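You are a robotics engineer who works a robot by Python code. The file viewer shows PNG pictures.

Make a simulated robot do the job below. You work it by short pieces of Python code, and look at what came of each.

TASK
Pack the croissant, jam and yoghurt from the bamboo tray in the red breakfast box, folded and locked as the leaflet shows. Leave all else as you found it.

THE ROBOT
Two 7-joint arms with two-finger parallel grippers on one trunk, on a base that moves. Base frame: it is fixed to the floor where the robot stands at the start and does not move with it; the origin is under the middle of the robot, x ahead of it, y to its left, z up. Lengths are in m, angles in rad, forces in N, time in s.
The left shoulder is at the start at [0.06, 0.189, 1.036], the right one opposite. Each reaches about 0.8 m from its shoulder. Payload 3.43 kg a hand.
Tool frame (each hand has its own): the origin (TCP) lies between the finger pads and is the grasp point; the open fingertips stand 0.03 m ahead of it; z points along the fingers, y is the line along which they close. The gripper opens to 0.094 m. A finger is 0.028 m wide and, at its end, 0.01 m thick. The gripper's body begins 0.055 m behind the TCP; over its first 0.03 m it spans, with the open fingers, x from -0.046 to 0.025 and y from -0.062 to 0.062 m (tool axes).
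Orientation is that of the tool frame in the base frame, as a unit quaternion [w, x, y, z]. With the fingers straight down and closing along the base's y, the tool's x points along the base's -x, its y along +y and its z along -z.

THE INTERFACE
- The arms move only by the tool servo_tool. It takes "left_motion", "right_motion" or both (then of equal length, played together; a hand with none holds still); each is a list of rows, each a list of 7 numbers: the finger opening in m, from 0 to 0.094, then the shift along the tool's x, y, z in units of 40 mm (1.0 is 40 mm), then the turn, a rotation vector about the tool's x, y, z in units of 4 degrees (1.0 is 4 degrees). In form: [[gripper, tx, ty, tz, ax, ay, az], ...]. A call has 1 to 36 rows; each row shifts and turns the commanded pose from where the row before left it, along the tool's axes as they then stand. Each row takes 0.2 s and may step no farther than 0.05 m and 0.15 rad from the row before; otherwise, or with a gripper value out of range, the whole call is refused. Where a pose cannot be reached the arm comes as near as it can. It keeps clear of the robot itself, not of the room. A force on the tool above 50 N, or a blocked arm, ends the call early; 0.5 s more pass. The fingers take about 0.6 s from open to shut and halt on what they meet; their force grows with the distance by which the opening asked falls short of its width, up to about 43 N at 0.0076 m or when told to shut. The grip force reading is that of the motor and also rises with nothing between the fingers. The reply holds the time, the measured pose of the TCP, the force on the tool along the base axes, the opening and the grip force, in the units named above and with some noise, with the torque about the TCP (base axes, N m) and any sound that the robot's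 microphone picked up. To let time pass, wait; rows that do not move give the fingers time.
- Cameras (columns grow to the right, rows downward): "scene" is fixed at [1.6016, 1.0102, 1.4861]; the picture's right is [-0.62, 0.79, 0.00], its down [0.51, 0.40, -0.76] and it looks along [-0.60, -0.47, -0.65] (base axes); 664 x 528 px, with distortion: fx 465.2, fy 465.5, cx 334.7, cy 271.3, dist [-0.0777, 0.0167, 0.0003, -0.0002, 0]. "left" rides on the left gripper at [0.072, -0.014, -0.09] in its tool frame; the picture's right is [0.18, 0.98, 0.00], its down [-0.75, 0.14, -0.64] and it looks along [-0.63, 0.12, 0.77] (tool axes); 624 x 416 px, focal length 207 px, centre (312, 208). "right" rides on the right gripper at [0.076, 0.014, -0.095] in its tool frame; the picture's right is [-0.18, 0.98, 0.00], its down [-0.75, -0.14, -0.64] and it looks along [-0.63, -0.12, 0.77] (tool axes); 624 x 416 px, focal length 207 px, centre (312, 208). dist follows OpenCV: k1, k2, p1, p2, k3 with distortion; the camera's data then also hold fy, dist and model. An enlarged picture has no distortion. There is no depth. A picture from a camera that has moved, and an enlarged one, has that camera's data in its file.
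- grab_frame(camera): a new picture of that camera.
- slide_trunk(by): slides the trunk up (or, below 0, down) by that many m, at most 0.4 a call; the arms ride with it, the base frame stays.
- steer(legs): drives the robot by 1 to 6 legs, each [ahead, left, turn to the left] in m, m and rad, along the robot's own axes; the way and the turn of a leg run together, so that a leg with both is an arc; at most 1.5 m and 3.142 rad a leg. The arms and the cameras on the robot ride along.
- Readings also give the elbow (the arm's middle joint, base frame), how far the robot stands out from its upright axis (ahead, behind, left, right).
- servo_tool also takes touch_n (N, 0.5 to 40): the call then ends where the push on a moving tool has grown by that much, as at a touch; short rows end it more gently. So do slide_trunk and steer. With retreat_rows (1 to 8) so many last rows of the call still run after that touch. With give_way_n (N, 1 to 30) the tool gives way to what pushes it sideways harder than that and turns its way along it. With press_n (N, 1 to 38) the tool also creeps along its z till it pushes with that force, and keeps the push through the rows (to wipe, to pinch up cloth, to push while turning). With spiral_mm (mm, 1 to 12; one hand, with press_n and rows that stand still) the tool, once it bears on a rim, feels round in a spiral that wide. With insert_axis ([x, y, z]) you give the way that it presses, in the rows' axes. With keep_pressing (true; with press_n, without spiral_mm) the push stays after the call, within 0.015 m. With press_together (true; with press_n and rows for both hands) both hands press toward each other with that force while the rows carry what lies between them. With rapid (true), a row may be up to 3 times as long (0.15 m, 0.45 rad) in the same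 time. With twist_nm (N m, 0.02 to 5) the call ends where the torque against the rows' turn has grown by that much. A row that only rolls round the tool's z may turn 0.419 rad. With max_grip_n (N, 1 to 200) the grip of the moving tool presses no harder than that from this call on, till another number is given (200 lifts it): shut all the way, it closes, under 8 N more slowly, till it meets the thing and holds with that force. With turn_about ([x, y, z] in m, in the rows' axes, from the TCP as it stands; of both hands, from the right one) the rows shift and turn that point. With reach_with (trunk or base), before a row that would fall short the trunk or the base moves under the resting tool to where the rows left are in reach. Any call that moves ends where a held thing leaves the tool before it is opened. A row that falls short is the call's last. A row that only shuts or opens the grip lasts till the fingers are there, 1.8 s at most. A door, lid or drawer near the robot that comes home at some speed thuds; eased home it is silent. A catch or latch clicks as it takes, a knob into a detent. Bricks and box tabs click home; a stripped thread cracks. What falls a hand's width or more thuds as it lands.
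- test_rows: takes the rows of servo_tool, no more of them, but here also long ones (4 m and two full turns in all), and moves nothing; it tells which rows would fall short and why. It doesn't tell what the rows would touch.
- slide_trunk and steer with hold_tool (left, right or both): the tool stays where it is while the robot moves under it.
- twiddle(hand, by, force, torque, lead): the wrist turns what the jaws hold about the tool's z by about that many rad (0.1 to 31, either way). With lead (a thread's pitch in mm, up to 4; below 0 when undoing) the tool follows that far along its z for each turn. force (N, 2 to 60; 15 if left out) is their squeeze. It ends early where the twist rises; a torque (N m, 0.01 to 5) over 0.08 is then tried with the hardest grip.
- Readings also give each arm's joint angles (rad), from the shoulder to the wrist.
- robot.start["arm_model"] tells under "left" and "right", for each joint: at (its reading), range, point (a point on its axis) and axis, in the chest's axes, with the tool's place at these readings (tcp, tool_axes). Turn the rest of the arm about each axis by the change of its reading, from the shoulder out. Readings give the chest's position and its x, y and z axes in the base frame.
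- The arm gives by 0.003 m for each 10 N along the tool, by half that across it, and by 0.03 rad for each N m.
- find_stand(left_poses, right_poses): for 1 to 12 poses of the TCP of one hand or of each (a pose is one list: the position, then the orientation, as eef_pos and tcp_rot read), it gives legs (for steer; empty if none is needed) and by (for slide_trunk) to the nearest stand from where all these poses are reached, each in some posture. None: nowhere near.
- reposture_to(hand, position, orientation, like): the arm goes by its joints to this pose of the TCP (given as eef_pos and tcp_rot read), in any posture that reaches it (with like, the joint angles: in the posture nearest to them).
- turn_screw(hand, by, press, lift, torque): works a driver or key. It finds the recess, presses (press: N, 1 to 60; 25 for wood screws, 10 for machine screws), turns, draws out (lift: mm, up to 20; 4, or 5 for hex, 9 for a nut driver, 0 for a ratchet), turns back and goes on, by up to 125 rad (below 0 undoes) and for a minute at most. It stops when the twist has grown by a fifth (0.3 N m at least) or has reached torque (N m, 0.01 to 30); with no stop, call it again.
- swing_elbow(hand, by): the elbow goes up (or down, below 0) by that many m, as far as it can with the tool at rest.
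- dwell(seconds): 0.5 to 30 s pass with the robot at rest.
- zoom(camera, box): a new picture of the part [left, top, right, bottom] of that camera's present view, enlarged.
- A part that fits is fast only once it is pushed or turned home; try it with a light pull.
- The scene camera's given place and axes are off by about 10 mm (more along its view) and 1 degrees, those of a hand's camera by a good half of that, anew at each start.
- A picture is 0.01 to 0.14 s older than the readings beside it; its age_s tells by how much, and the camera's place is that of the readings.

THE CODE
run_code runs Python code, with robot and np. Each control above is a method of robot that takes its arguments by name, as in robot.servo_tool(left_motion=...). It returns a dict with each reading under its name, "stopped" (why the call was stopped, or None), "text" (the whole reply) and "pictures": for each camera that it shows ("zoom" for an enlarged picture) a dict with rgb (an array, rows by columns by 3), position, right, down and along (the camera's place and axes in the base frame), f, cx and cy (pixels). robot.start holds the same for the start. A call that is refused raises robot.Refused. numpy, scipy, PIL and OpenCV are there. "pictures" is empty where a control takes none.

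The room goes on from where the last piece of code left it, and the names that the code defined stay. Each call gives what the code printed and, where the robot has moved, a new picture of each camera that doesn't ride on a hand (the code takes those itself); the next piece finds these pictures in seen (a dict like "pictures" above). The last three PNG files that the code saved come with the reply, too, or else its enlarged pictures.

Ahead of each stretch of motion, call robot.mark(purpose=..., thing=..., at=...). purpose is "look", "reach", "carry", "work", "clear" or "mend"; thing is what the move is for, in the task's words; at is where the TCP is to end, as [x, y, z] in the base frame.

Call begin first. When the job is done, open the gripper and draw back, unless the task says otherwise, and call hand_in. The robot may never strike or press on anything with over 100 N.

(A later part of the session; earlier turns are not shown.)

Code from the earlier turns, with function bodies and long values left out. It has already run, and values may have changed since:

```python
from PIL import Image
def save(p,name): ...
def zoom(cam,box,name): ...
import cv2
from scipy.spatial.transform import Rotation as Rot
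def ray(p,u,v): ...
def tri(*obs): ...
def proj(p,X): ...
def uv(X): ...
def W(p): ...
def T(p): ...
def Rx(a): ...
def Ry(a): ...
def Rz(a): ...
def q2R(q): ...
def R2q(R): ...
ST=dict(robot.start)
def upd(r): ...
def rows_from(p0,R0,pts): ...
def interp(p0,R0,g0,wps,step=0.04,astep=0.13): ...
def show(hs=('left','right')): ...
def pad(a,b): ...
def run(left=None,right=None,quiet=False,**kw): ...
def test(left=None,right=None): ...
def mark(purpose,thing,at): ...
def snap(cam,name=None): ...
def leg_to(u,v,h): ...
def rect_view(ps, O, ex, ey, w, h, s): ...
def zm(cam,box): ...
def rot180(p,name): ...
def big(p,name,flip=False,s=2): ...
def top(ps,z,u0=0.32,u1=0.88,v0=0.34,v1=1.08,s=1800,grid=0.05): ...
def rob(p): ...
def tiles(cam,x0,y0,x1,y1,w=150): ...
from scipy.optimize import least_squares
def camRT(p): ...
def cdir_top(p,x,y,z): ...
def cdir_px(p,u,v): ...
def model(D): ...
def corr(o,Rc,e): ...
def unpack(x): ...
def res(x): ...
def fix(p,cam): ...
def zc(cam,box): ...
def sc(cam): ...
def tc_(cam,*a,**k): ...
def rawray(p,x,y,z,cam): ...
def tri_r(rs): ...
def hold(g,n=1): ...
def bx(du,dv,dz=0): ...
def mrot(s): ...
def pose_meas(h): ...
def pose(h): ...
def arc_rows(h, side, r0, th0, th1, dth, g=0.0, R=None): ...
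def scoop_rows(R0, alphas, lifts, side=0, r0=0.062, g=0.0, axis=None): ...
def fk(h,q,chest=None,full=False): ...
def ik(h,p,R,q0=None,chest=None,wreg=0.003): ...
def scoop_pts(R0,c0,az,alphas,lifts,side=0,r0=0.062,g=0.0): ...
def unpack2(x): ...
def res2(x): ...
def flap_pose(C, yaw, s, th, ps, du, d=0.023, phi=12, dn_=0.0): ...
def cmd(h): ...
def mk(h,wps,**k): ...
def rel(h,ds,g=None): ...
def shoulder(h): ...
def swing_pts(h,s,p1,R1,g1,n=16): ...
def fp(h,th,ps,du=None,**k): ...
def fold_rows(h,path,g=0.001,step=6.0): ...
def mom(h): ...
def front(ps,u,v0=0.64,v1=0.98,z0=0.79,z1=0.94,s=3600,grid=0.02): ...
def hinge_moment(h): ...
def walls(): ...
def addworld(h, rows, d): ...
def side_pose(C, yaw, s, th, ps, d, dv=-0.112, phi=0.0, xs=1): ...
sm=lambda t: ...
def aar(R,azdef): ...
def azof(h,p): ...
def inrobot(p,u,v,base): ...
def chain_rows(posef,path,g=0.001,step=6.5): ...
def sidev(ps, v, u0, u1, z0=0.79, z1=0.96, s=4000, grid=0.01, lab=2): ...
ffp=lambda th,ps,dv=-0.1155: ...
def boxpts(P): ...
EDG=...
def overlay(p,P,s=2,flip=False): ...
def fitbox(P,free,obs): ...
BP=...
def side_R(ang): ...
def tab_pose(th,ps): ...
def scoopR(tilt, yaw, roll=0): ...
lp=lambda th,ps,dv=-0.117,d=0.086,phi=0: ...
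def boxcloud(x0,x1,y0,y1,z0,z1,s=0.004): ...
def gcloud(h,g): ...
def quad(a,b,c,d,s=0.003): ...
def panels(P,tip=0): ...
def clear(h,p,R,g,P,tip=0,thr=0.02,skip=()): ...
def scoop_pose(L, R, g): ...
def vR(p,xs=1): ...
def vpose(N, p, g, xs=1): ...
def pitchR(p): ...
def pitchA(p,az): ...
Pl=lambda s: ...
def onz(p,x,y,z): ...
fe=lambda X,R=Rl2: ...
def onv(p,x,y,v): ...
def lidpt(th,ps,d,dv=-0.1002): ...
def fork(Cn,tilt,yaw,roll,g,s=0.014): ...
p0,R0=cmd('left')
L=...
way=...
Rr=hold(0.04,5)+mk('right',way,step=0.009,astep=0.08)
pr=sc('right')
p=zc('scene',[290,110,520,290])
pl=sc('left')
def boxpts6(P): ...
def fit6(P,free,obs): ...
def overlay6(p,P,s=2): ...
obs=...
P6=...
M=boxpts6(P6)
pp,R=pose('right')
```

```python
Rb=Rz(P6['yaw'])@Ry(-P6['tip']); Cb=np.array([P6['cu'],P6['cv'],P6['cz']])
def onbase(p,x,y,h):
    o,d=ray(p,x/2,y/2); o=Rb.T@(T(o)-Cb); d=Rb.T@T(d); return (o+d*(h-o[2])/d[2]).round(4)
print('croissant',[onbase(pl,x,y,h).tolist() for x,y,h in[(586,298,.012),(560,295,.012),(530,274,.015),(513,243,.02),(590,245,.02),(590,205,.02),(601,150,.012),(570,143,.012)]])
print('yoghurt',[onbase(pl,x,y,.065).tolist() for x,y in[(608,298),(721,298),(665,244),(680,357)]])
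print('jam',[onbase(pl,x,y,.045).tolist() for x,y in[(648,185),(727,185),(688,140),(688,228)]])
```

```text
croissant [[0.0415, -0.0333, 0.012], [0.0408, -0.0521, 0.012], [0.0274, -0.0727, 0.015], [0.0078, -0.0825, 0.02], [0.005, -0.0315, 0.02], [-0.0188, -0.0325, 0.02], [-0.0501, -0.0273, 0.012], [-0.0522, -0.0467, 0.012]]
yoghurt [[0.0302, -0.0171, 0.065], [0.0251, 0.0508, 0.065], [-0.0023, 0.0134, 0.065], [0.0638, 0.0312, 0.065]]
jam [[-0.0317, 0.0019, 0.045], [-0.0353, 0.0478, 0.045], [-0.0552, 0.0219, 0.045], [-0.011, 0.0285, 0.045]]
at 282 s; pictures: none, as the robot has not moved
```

```python
way=[fork([0.594,0.7237,0.883],24,10,38,0.034,0.015)+(0.006,),fork([0.602,0.7237,0.862],27,14,25,0.037,0.015)+(0.006,),fork([0.607,0.7237,0.838],29,18,12,0.04,0.015)+(0.005,)]
Rr=mk('right',way,astep=0.08)
BP=dict(BP,cu=0.393,cv=0.8178,yaw=1.7,tF=-5,pF=63,tB=8,pB=1)
def inbox(du,dv,h): return np.array([BP['cu'],BP['cv'],0.8015])+Rz(BP['yaw'])@np.array([du,dv,h])
Rh=Rz(1.7)@Rx(-3)@vR(8,1); print(Rh.round(3))
tipat=lambda X,R:np.array(X)-0.03*R[:,2]
ph=tipat(inbox(0.057,-0.036,0.002),Rh)
print(ph,ik('left',ph,Rh,q0=np.array(ST['left_joint angles'])+[0,0,0,0,0,0,-1.5]))
print(clear('left',ph,Rh,0.0,dict(BP,tB=55,pB=20),0,0.02))
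p0,R0=cmd('left')
Rm=R0@Rot.from_rotvec(0.8*Rot.from_matrix(R0.T@Rh).as_rotvec()).as_matrix()
L=mk('left',[(ph+[-0.012,0.002,0.11],Rm,0.0,0.02),(ph+[-0.004,0,0.045],Rh,0.0,0.02)],astep=0.14)
print(len(L),len(Rr)); test(L,Rr)
for w in way: print(clear('right',*w[:3],BP,0,0.025,skip=('lid',)))
```

```text
[[-0.03   0.99   0.141]
 [ 0.998  0.037 -0.048]
 [-0.052  0.139 -0.989]]
[0.4468 0.7849 0.8332] (array([-0.3631,  1.0171,  0.1746,  1.5441, -0.0185,  0.2552, -1.1562]), np.float64(2.7473162829412703e-05))
[('f+', 'table', 0.0028), ('f+', 'back', 0.0039), ('f-', 'table', 0.0014), ('f-', 'back', 0.0125), ('body', 'flapR', 0.0081), ('cam', 'flapL', 0.0137)]
13 12
every row is in reach
[('cam', 'wallR', 0.0222), ('cam', 'flapR', 0.0222)]
[('cam', 'wallR', 0.0172), ('cam', 'flapR', 0.0172)]
[('f-', 'table', 0.0201), ('cam', 'wallR', 0.0161), ('cam', 'flapR', 0.0161)]
at 282 s; pictures: scene
```

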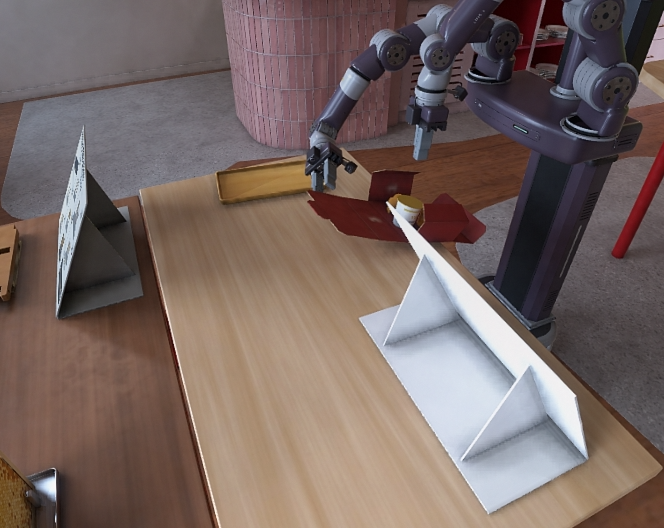

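```python
mark('mend','red breakfast box (settle it flat)',way[-1][0])
r=run(L,Rr)
pl=sc('left'); pr=sc('right'); p=zc('scene',[290,110,520,290])
P6b=dict(P6,cu=0.393,cz=0.8035,tip=4,tB=7)
Image.fromarray(overlay6(pl,P6b)).save('a.png'); Image.fromarray(overlay6(pr,P6b)).save('b.png'); Image.fromarray(overlay6(p,P6b)).save('c.png')
```

```text
left p [0.4416 0.7841 0.8779] z [ 0.145 -0.049 -0.988] y [0.989 0.042 0.143] F [ 0.1 -0.6  0. ] w 0.0 gf 0.0 q [-0.375, 0.874, 0.19, 1.625, -0.026, 0.295, -1.134] elb [0.269 0.847 1.311]
right p [0.6008 0.7215 0.861 ] z [ 0.366  0.831 -0.419] y [-0.041  0.464  0.885] F [-0.6 -1.1  0.8] w 0.0397 gf 0.1 q [0.04, 1.461, 0.168, 0.819, -1.583, -1.005, 2.122] elb [0.326 0.562 1.136]
t 284.9 base [-0.0469  0.765 ] -0.002 chest z 1.1608 stopped None
  >> left joints allow a turn about the tool's z of: [1.92, -4.014]
  >> right joints allow a turn about the tool's z of: [0.873, -5.411]
at 285 s; pictures: scene, a.png, b.png, c.png
```

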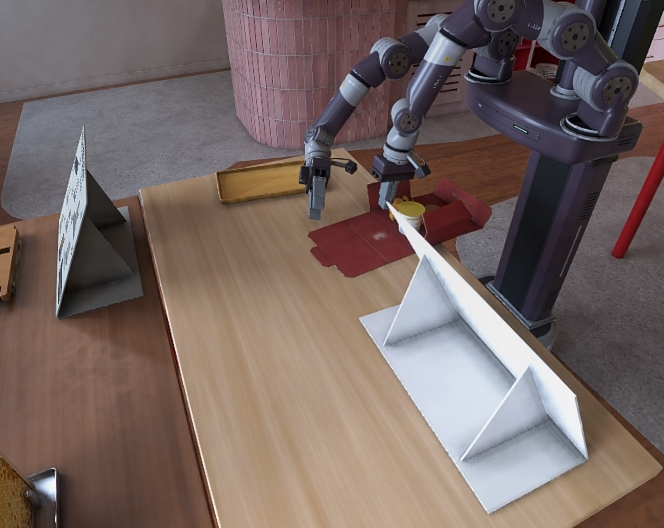

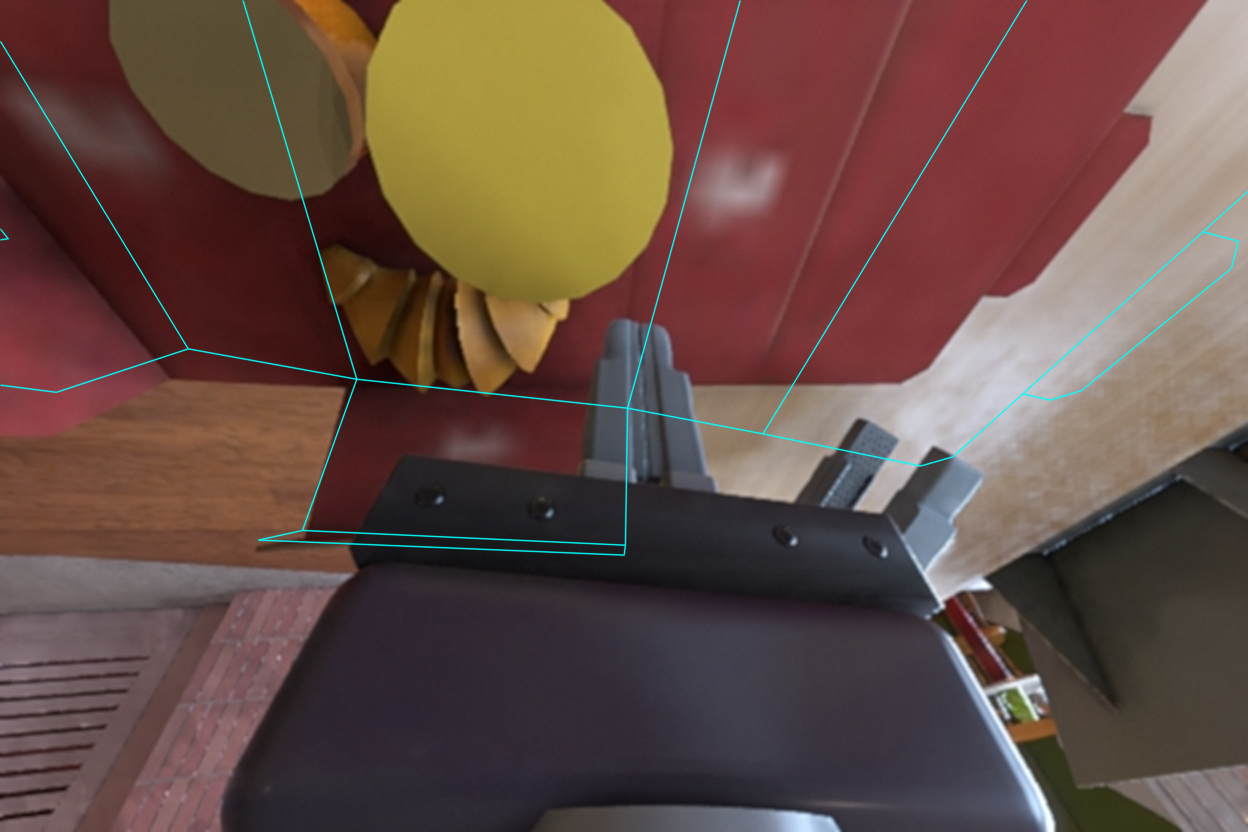

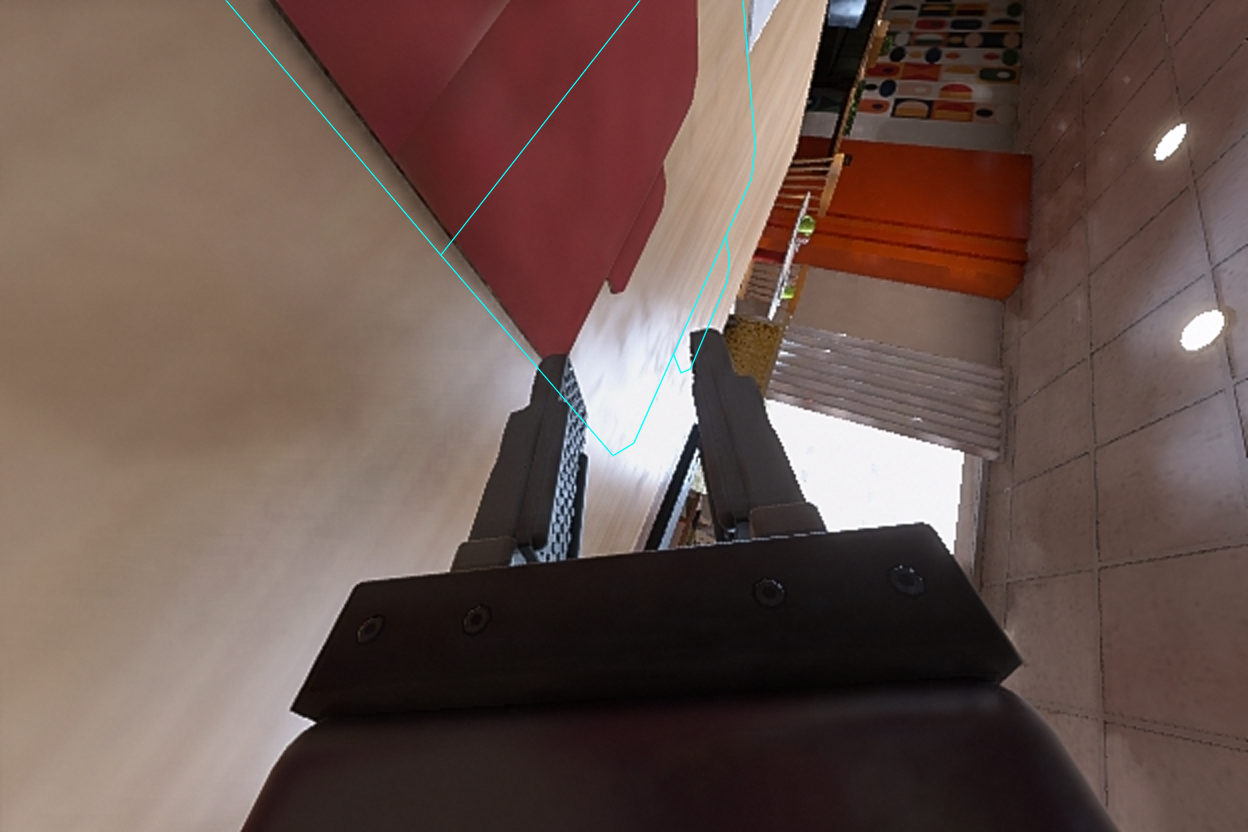

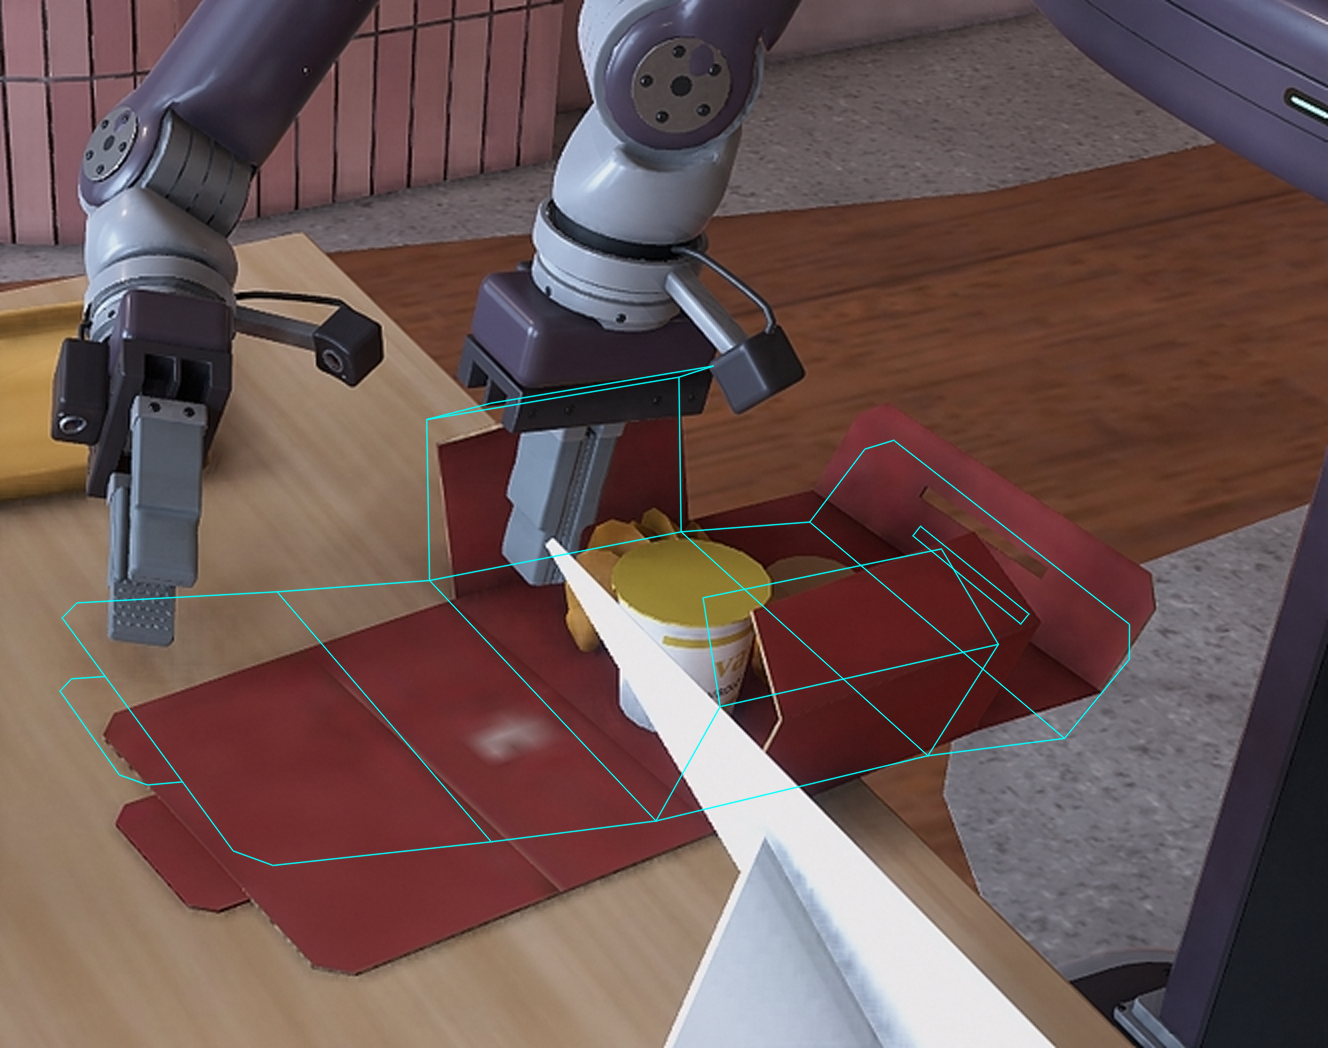

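```python
obs=[(p,2,{'lid1R':(113,716),'lid2R':(103,737),'BR':(455,599),'lid1L':(357,973),'lid2L':(313,966),'lidcL':(563,891),'ffcL':(1100,692),'ff1L':(1155,606),'ff2L':(1151,576),'ffcR':(815,492),'ff2R':(884,403),'crBR':(437,444),'crBL':(780,718),'tipBL':(754,611),'tipFL':(976,532),'crFL':(1039,621)}),
     (pl,2,{'lid1R':(903,382),'lid2R':(935,368),'lidcR':(760,384),'FR':(345,386),'ffcR':(166,379),'crFR':(304,538),'tipFR':(257,548)}),
     (pr,2,{'lidcR':(394,159)})]
BP=fitbox(dict(BP,tB=0,pB=0,yaw=7),['cu','cv','yaw','tF','pF','tL','pL','tR','pR'],obs)
Image.fromarray(overlay(pl,BP)).save('a.png'); Image.fromarray(overlay(p,BP)).save('c.png')
M=boxpts(BP); print({k:M[k].round(3).tolist() for k in('FL','FR','BL','BR','lid1R','lid1L','lidcR')})
P6=dict(BP,cz=0.8012,tip=0); Rb=Rz(BP['yaw']); Cb=np.array([BP['cu'],BP['cv'],0.8012])
print('croissant',[onbase(pl,x,y,h).tolist() for x,y,h in[(568,305,.012),(530,372,.015),(487,393,.02),(322,250,.012),(458,282,.02)]])
print('yoghurt',[onbase(pl,x,y,.065).tolist() for x,y in[(367,110),(672,150),(555,300)]])
print('jam',[onbase(pl,x,y,.045).tolist() for x,y in[(110,20),(290,199),(350,130)]])
```

```text
{'cu': 0.3771, 'cv': 0.8212, 'yaw': 7.3042, 'tL': 71.7632, 'pL': 69.835, 'tR': 73.3625, 'pR': 72.1593, 'tF': -5.0715, 'pF': 64.5942, 'tB': 0, 'pB': 0, 'xB': 0} rms mm 0.75
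{'FL': [0.296, 0.912, 0.801], 'FR': [0.321, 0.713, 0.801], 'BL': [0.433, 0.929, 0.801], 'BR': [0.459, 0.731, 0.801], 'lid1R': [0.636, 0.753, 0.801], 'lid1L': [0.611, 0.952, 0.801], 'lidcR': [0.538, 0.741, 0.801]}
croissant [[0.0408, -0.0463, 0.012], [0.0231, -0.0804, 0.015], [0.0029, -0.089, 0.02], [-0.048, -0.0268, 0.012], [-0.0009, -0.0334, 0.02]]
yoghurt [[-0.0022, 0.0259, 0.065], [0.0624, 0.0238, 0.065], [0.035, -0.0154, 0.065]]
jam [[-0.0538, 0.0337, 0.045], [-0.0341, 0.0011, 0.045], [-0.014, 0.0181, 0.045]]
at 285 s; pictures: a.png, c.png
```

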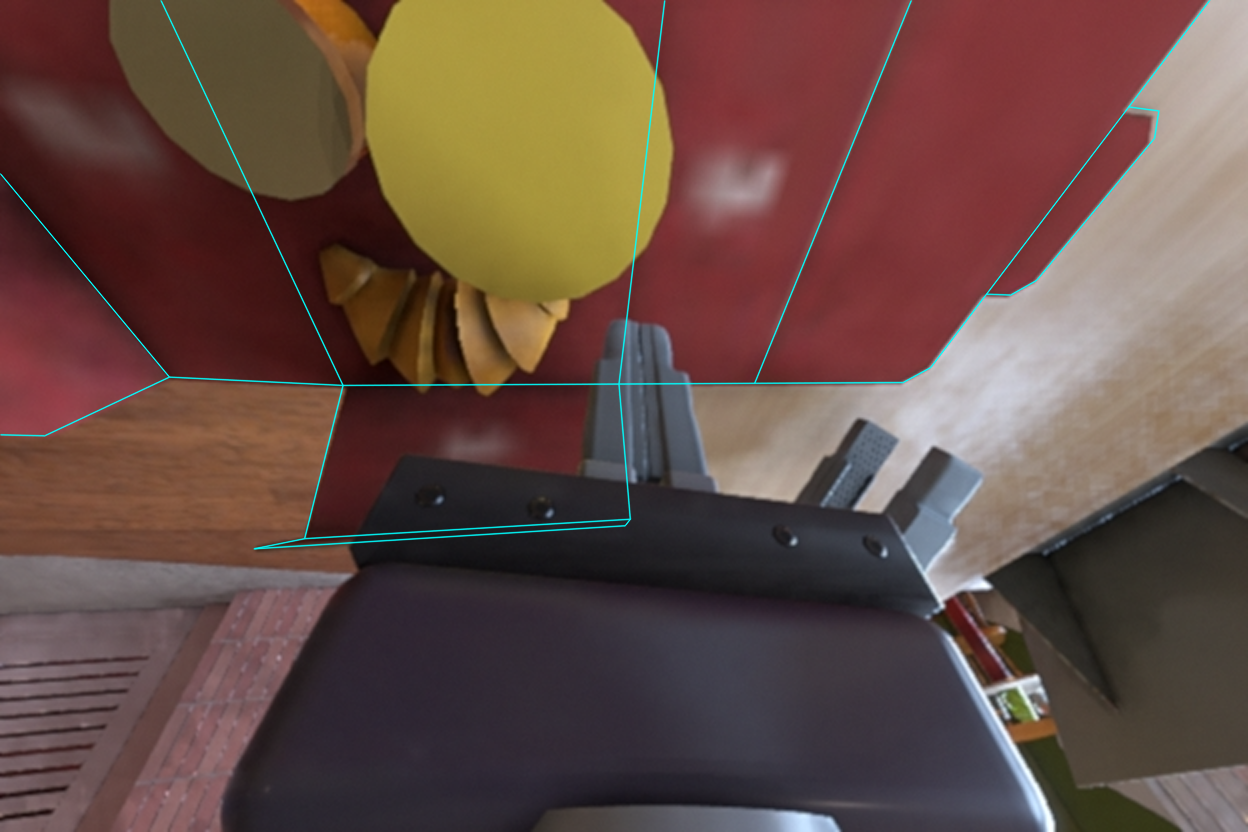

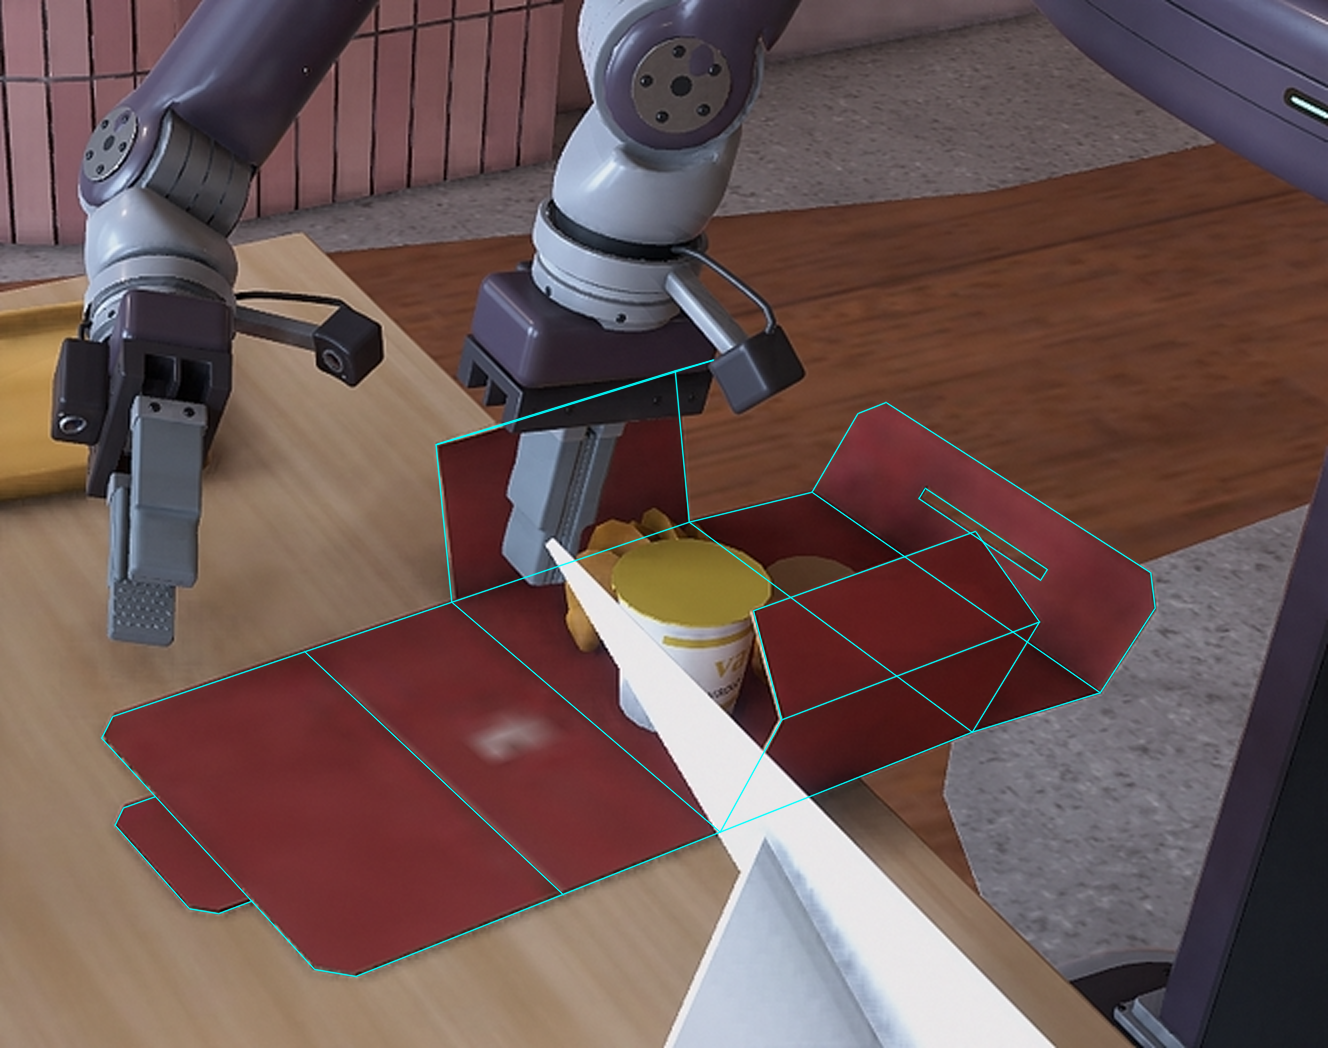

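```python
Rd=Rz(BP['yaw'])@vR(0,1)
pd=tipat(inbox(0.15,0.0,0.0),Rd)
mark('mend','red breakfast box (draw it back from the edge)',pd)
p0,R0=cmd('left')
L=mk('left',[(p0*0.45+pd*0.55+[0.008,-0.004,0.022],Rz(5)@vR(3,1),0.035,0.02),(pd+[0,0,0.009],Rd,0.074,0.016)])
test(L); r=run(L,max_grip_n=25)
r=run(rel('left',[[0,0,-0.003*i] for i in range(1,5)]),touch_n=4)
print(mom('left'))
```

```text
every row is in reach
left p [0.5264 0.8409 0.8415] z [ 0.002  0.007 -1.   ] y [0.992 0.123 0.003] F [ 0.3 -0.8 -0.9] w 0.0742 gf 0.0 q [-0.213, 1.264, 0.019, 1.105, -0.01, 0.75, -1.225] elb [0.316 0.888 1.22 ]
t 287.1 base [-0.0469  0.765 ] -0.002 chest z 1.1598 stopped None
  >> left joints allow a turn about the tool's z of: [1.745, -4.189]
left p [0.5265 0.842  0.8323] z [-0.     0.004 -1.   ] y [0.992 0.123 0.   ] F [-0.4 -0.7  0.2] w 0.0742 gf 0.1 q [-0.211, 1.281, 0.023, 1.091, -0.009, 0.744, -1.227] elb [0.32  0.886 1.213]
t 288.6 base [-0.0469  0.765 ] -0.002 chest z 1.1598 stopped stopped in row 4 (left hand): the force on the tool changed by as much as was asked; the commanded pose now lies on the row's line, as far along as the tool got
  >> left joints allow a turn about the tool's z of: [1.745, -4.189]
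  >> stopped in row 4 (left hand): the force on the tool changed by as much as was asked; the commanded pose now lies on the row's line, as far along as the tool got
[-0.018  0.013  0.   ]
at 289 s; pictures: scene
```

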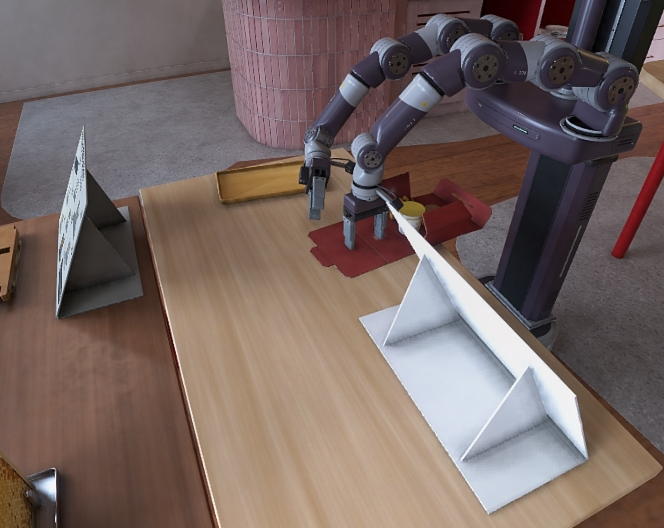

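```python
p0,R0=cmd('left')
yaw1=-4.0
p1=np.array([0.407,0.828,0])+Rz(yaw1)@np.array([0.15,0,0]); p1[2]=p0[2]
R1=Rz(yaw1-BP['yaw'])@R0
mark('mend','red breakfast box (draw it back from the edge)',p1)
L=hold(0.074,3)+mk('left',[(p1,R1,0.074,0.0045)])
r=run(L,press_n=12)
pl=sc('left'); pr=sc('right'); p=zc('scene',[280,110,510,290])
Q=dict(BP,cu=0.407,cv=0.828,yaw=yaw1)
Image.fromarray(overlay(pl,Q)).save('a.png'); Image.fromarray(overlay(pr,Q)).save('b.png'); Image.fromarray(overlay(p,Q)).save('c.png')
```

```text
left p [0.5569 0.8183 0.8327] z [-0.002  0.004 -1.   ] y [ 0.998 -0.065 -0.002] F [-3.9  4.2 10.7] w 0.0743 gf 0.9 q [-0.241, 1.485, -0.086, 0.792, -0.005, 0.949, -1.393] elb [0.324 0.874 1.169]
t 291.5 base [-0.0469  0.765 ] -0.001 chest z 1.1605 stopped None
  >> left joints allow a turn about the tool's z of: [1.571, -4.363]
at 291 s; pictures: scene, a.png, b.png, c.png
```

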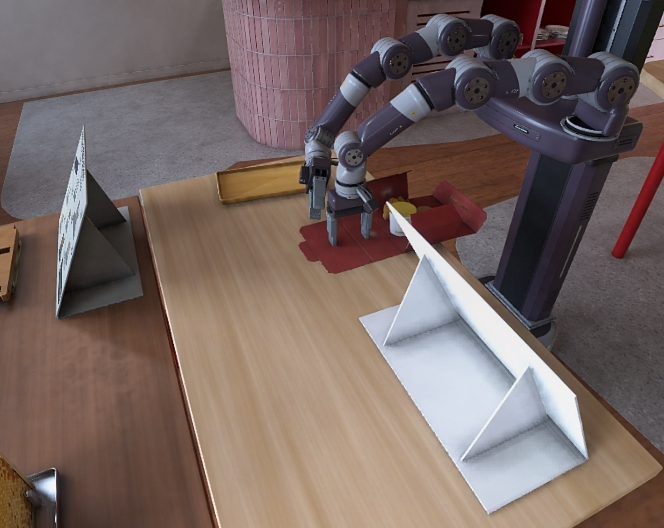

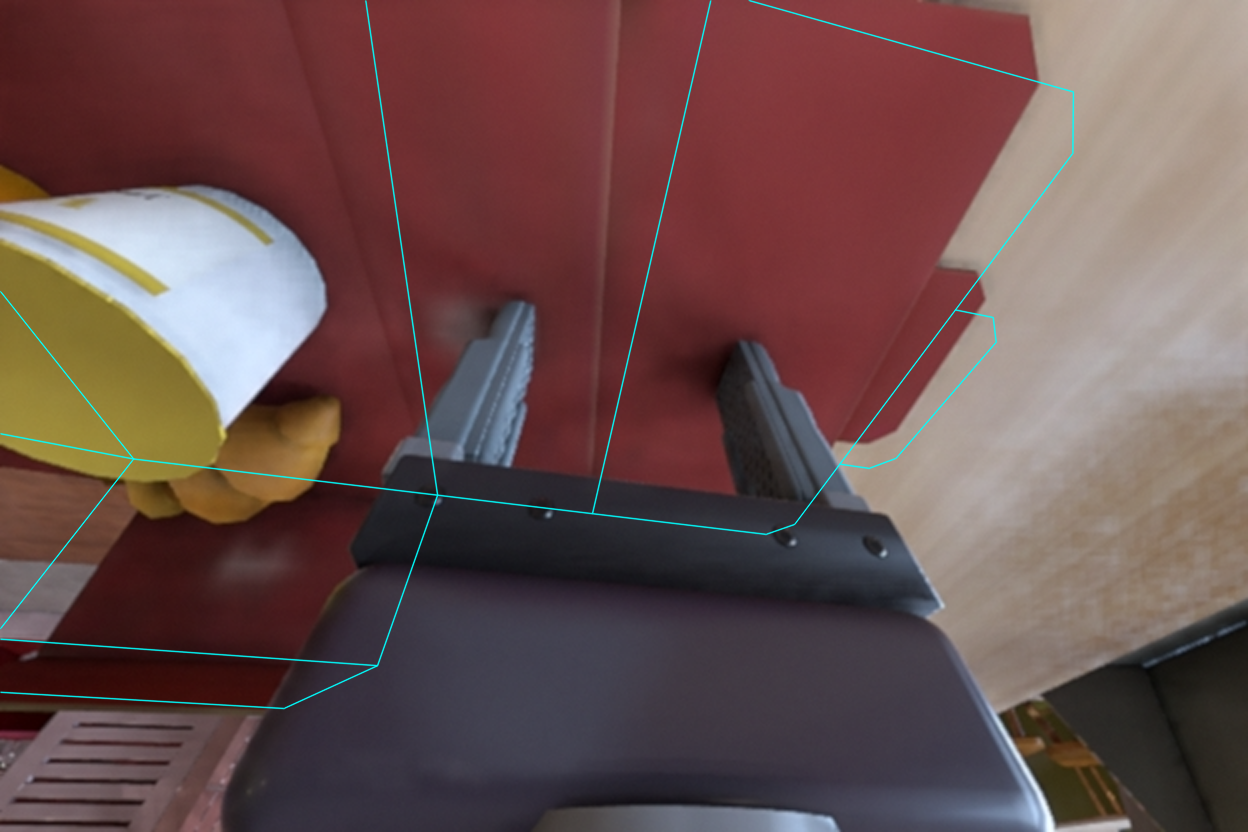

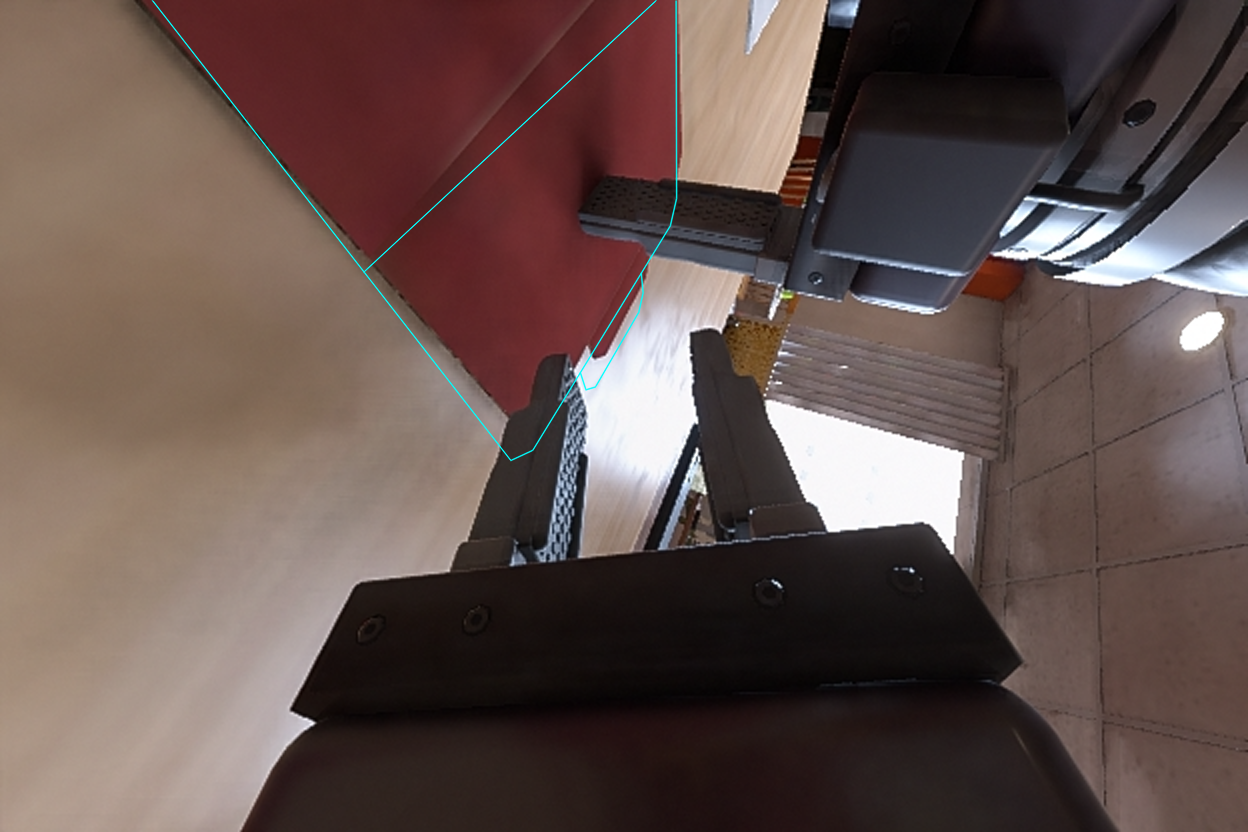

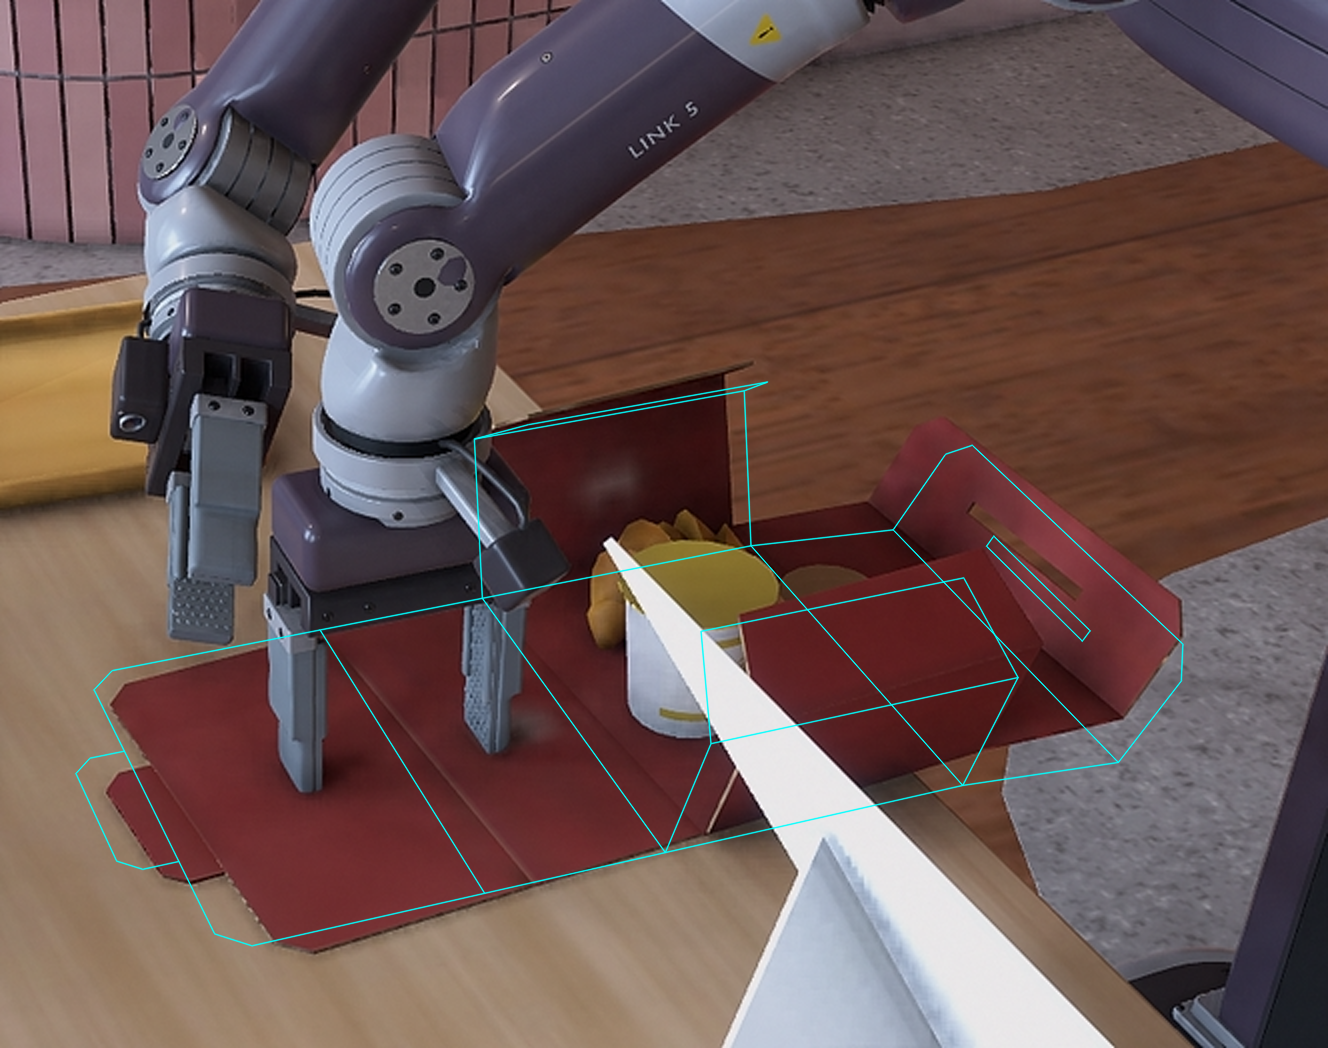

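```python
obs=[(p,2,{'lid1R':(125,685),'lid2R':(111,705),'lid1L':(316,953),'lid2L':(275,943),'lidcL':(534,882),'BL':(706,834),'ffcL':(1125,718),'ff1L':(1182,634),'ff2L':(1180,602),'ffcR':(869,503),'ff2R':(947,417),'tipBL':(741,615),'crFR':(724,374),'tipFR':(754,363),'crFL':(1042,647)}),
     (pl,2,{'lid1L':(1029,15),'lid2L':(1038,81),'tabrL':(938,266),'tabrR':(834,441),'crFR':(38,656)}),
     (pr,2,{'lidcR':(372,260)})]
BP=fitbox(Q,['cu','cv','yaw','tF','pF','tL','pL','tR','pR'],obs)
M=boxpts(BP); print({k:M[k].round(3).tolist() for k in('FL','FR','BL','BR','lid1R','lid1L','lidcR')})
Image.fromarray(overlay(p,BP)).save('c.png'); print(mom('left'))
```

```text
{'cu': 0.3949, 'cv': 0.8166, 'yaw': 1.5426, 'tL': 70.244, 'pL': 71.333, 'tR': 72.0761, 'pR': 74.0228, 'tF': -5.2916, 'pF': 64.5828, 'tB': 0, 'pB': 0, 'xB': 0} rms mm 0.53
{'FL': [0.323, 0.915, 0.801], 'FR': [0.328, 0.715, 0.801], 'BL': [0.462, 0.919, 0.801], 'BR': [0.467, 0.718, 0.801], 'lid1R': [0.646, 0.723, 0.801], 'lid1L': [0.641, 0.923, 0.801], 'lidcR': [0.547, 0.72, 0.801]}
[0.075 0.029 0.03 ]
at 291 s; pictures: c.png
```

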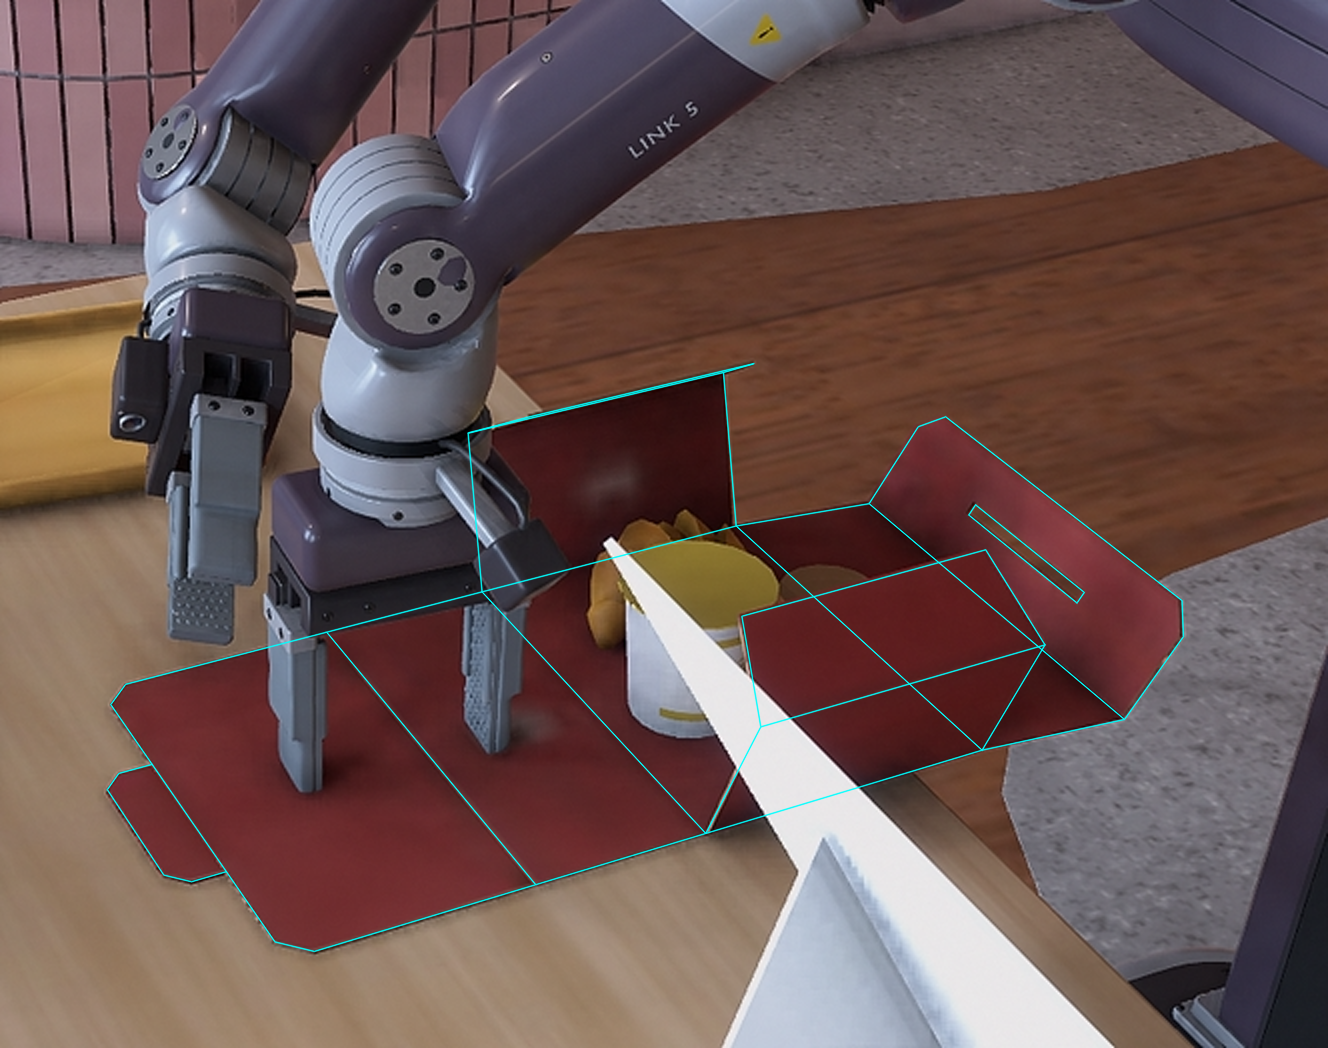

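```python
Rt=Rz(BP['yaw'])@vR(-4,1)
fe2=lambda X,R=Rt: np.array(X)-0.03*R[:,2]-0.010*R[:,1]
pt=fe2(inbox(-0.060,-0.012,0.0))
print(pt,clear('left',pt+[0,0,-0.003],Rt,0.0,BP,5,0.025,skip=('front',)))
p0,R0=cmd('left')
L=mk('left',[(p0+[-0.008,0,0.035],Rz(-2)@vR(3,1),0.055,0.02),([0.50,0.812,0.925],Rz(0)@vR(4,1),0.02,0.035),([0.37,0.804,0.935],Rz(1)@vR(-2,1),0.0,0.04),(pt+[0.002,0,0.07],Rt,0.0,0.03),(pt+[0,0,0.008],Rt,0.0,0.021)])
Rs=scoopR(22,18,5)
pre=scoop_pose([0.610,0.701,0.8145],Rs,0.04)[0]; sco=scoop_pose([0.611,0.738,0.8135],Rs,0.04)[0]
print(ik('right',pre,Rs),clear('right',pre,Rs,0.04,BP,0,0.025)); print(ik('right',sco,Rs),clear('right',sco,Rs,0.04,BP,5.5,0.025))
p0,R0=cmd('right')
Rr=mk('right',[([pre[0],pre[1]+0.004,p0[2]-0.004],scoopR(25,18,8),0.04,0.008),(pre,Rs,0.04,0.004)])
print(len(L),len(Rr)); test(L,Rr)
```

```text
[0.3274 0.8027 0.8321] [('cam', 'flapL', 0.011)]
(array([ 0.1347,  1.7384,  0.0009,  0.5776, -1.7041, -1.1794,  2.371 ]), np.float64(0.00014592962349288004)) [('f-', 'table', 0.004), ('f-', 'lid', 0.0197), ('body', 'table', 0.014), ('body', 'tray', 0.0104), ('wrist', 'tray', 0.016)]
(array([ 0.0648,  1.7178,  0.0201,  0.5994, -1.6495, -1.1268,  2.3547]), np.float64(0.00011846666800730746)) [('f-', 'table', 0.003), ('f-', 'lid', 0.0027), ('body', 'table', 0.013), ('cam', 'wallR', 0.0224), ('cam', 'flapR', 0.0224)]
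14 9
every row is in reach
at 291 s; pictures: scene
```

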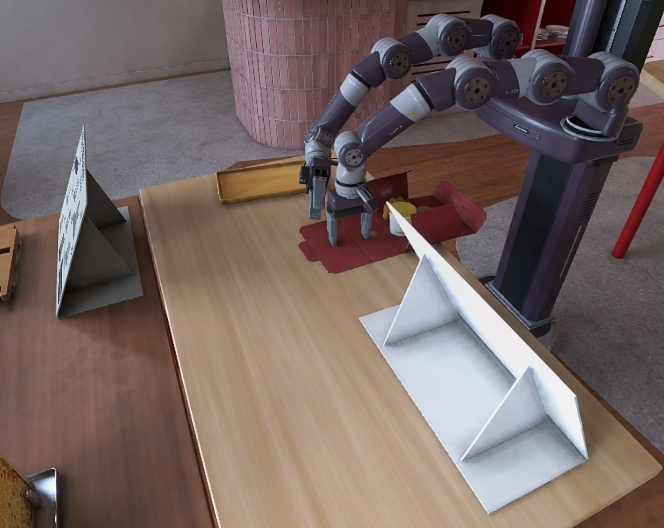

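```python
p0,R0=cmd('left')
L=mk('left',[(p0+[0,0,0.008],None,0.074,0.008),(p0+[-0.008,0,0.04],Rz(-2)@vR(3,1),0.055,0.02),([0.50,0.812,0.925],Rz(0)@vR(4,1),0.02,0.035),([0.37,0.804,0.935],Rz(1)@vR(-2,1),0.0,0.04),(pt+[0.002,0,0.07],Rt,0.0,0.03),(pt+[0,0,0.008],Rt,0.0,0.021)])
pre=scoop_pose([0.610,0.706,0.8145],Rs,0.04)[0]
p0,R0=cmd('right')
Rr=mk('right',[([pre[0],pre[1]+0.004,p0[2]-0.004],scoopR(25,18,8),0.04,0.008),(pre,Rs,0.04,0.004)])
mark('reach','red breakfast box (tilt it to raise the lid edge)',pt)
r=run(L,Rr)
pl=sc('left'); pr=sc('right'); p=zc('scene',[280,110,510,290])
Image.fromarray(overlay(pl,BP)).save('a.png'); Image.fromarray(overlay(pr,BP)).save('b.png'); Image.fromarray(overlay(p,BP)).save('c.png')
```

```text
left p [0.3263 0.802  0.8361] z [-0.065  0.001 -0.998] y [ 0.998  0.022 -0.065] F [-0.4 -1.6  1. ] w 0.0005 gf 0.1 q [-0.428, 0.805, 0.367, 1.785, 0.099, 0.243, -1.216] elb [0.26  0.837 1.301]
right p [0.6018 0.6862 0.8441] z [ 0.321  0.883 -0.342] y [0.029 0.352 0.936] F [-0.5 -0.7 -0.5] w 0.0397 gf 0.1 q [0.126, 1.714, 0.023, 0.599, -1.682, -1.175, 2.344] elb [0.315 0.536 1.079]
t 295.5 base [-0.0469  0.765 ] -0.002 chest z 1.1607 stopped None
  >> left joints allow a turn about the tool's z of: [1.745, -4.189]
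  >> right joints allow a turn about the tool's z of: [0.524, -5.585]
at 296 s; pictures: scene, a.png, b.png, c.png
```

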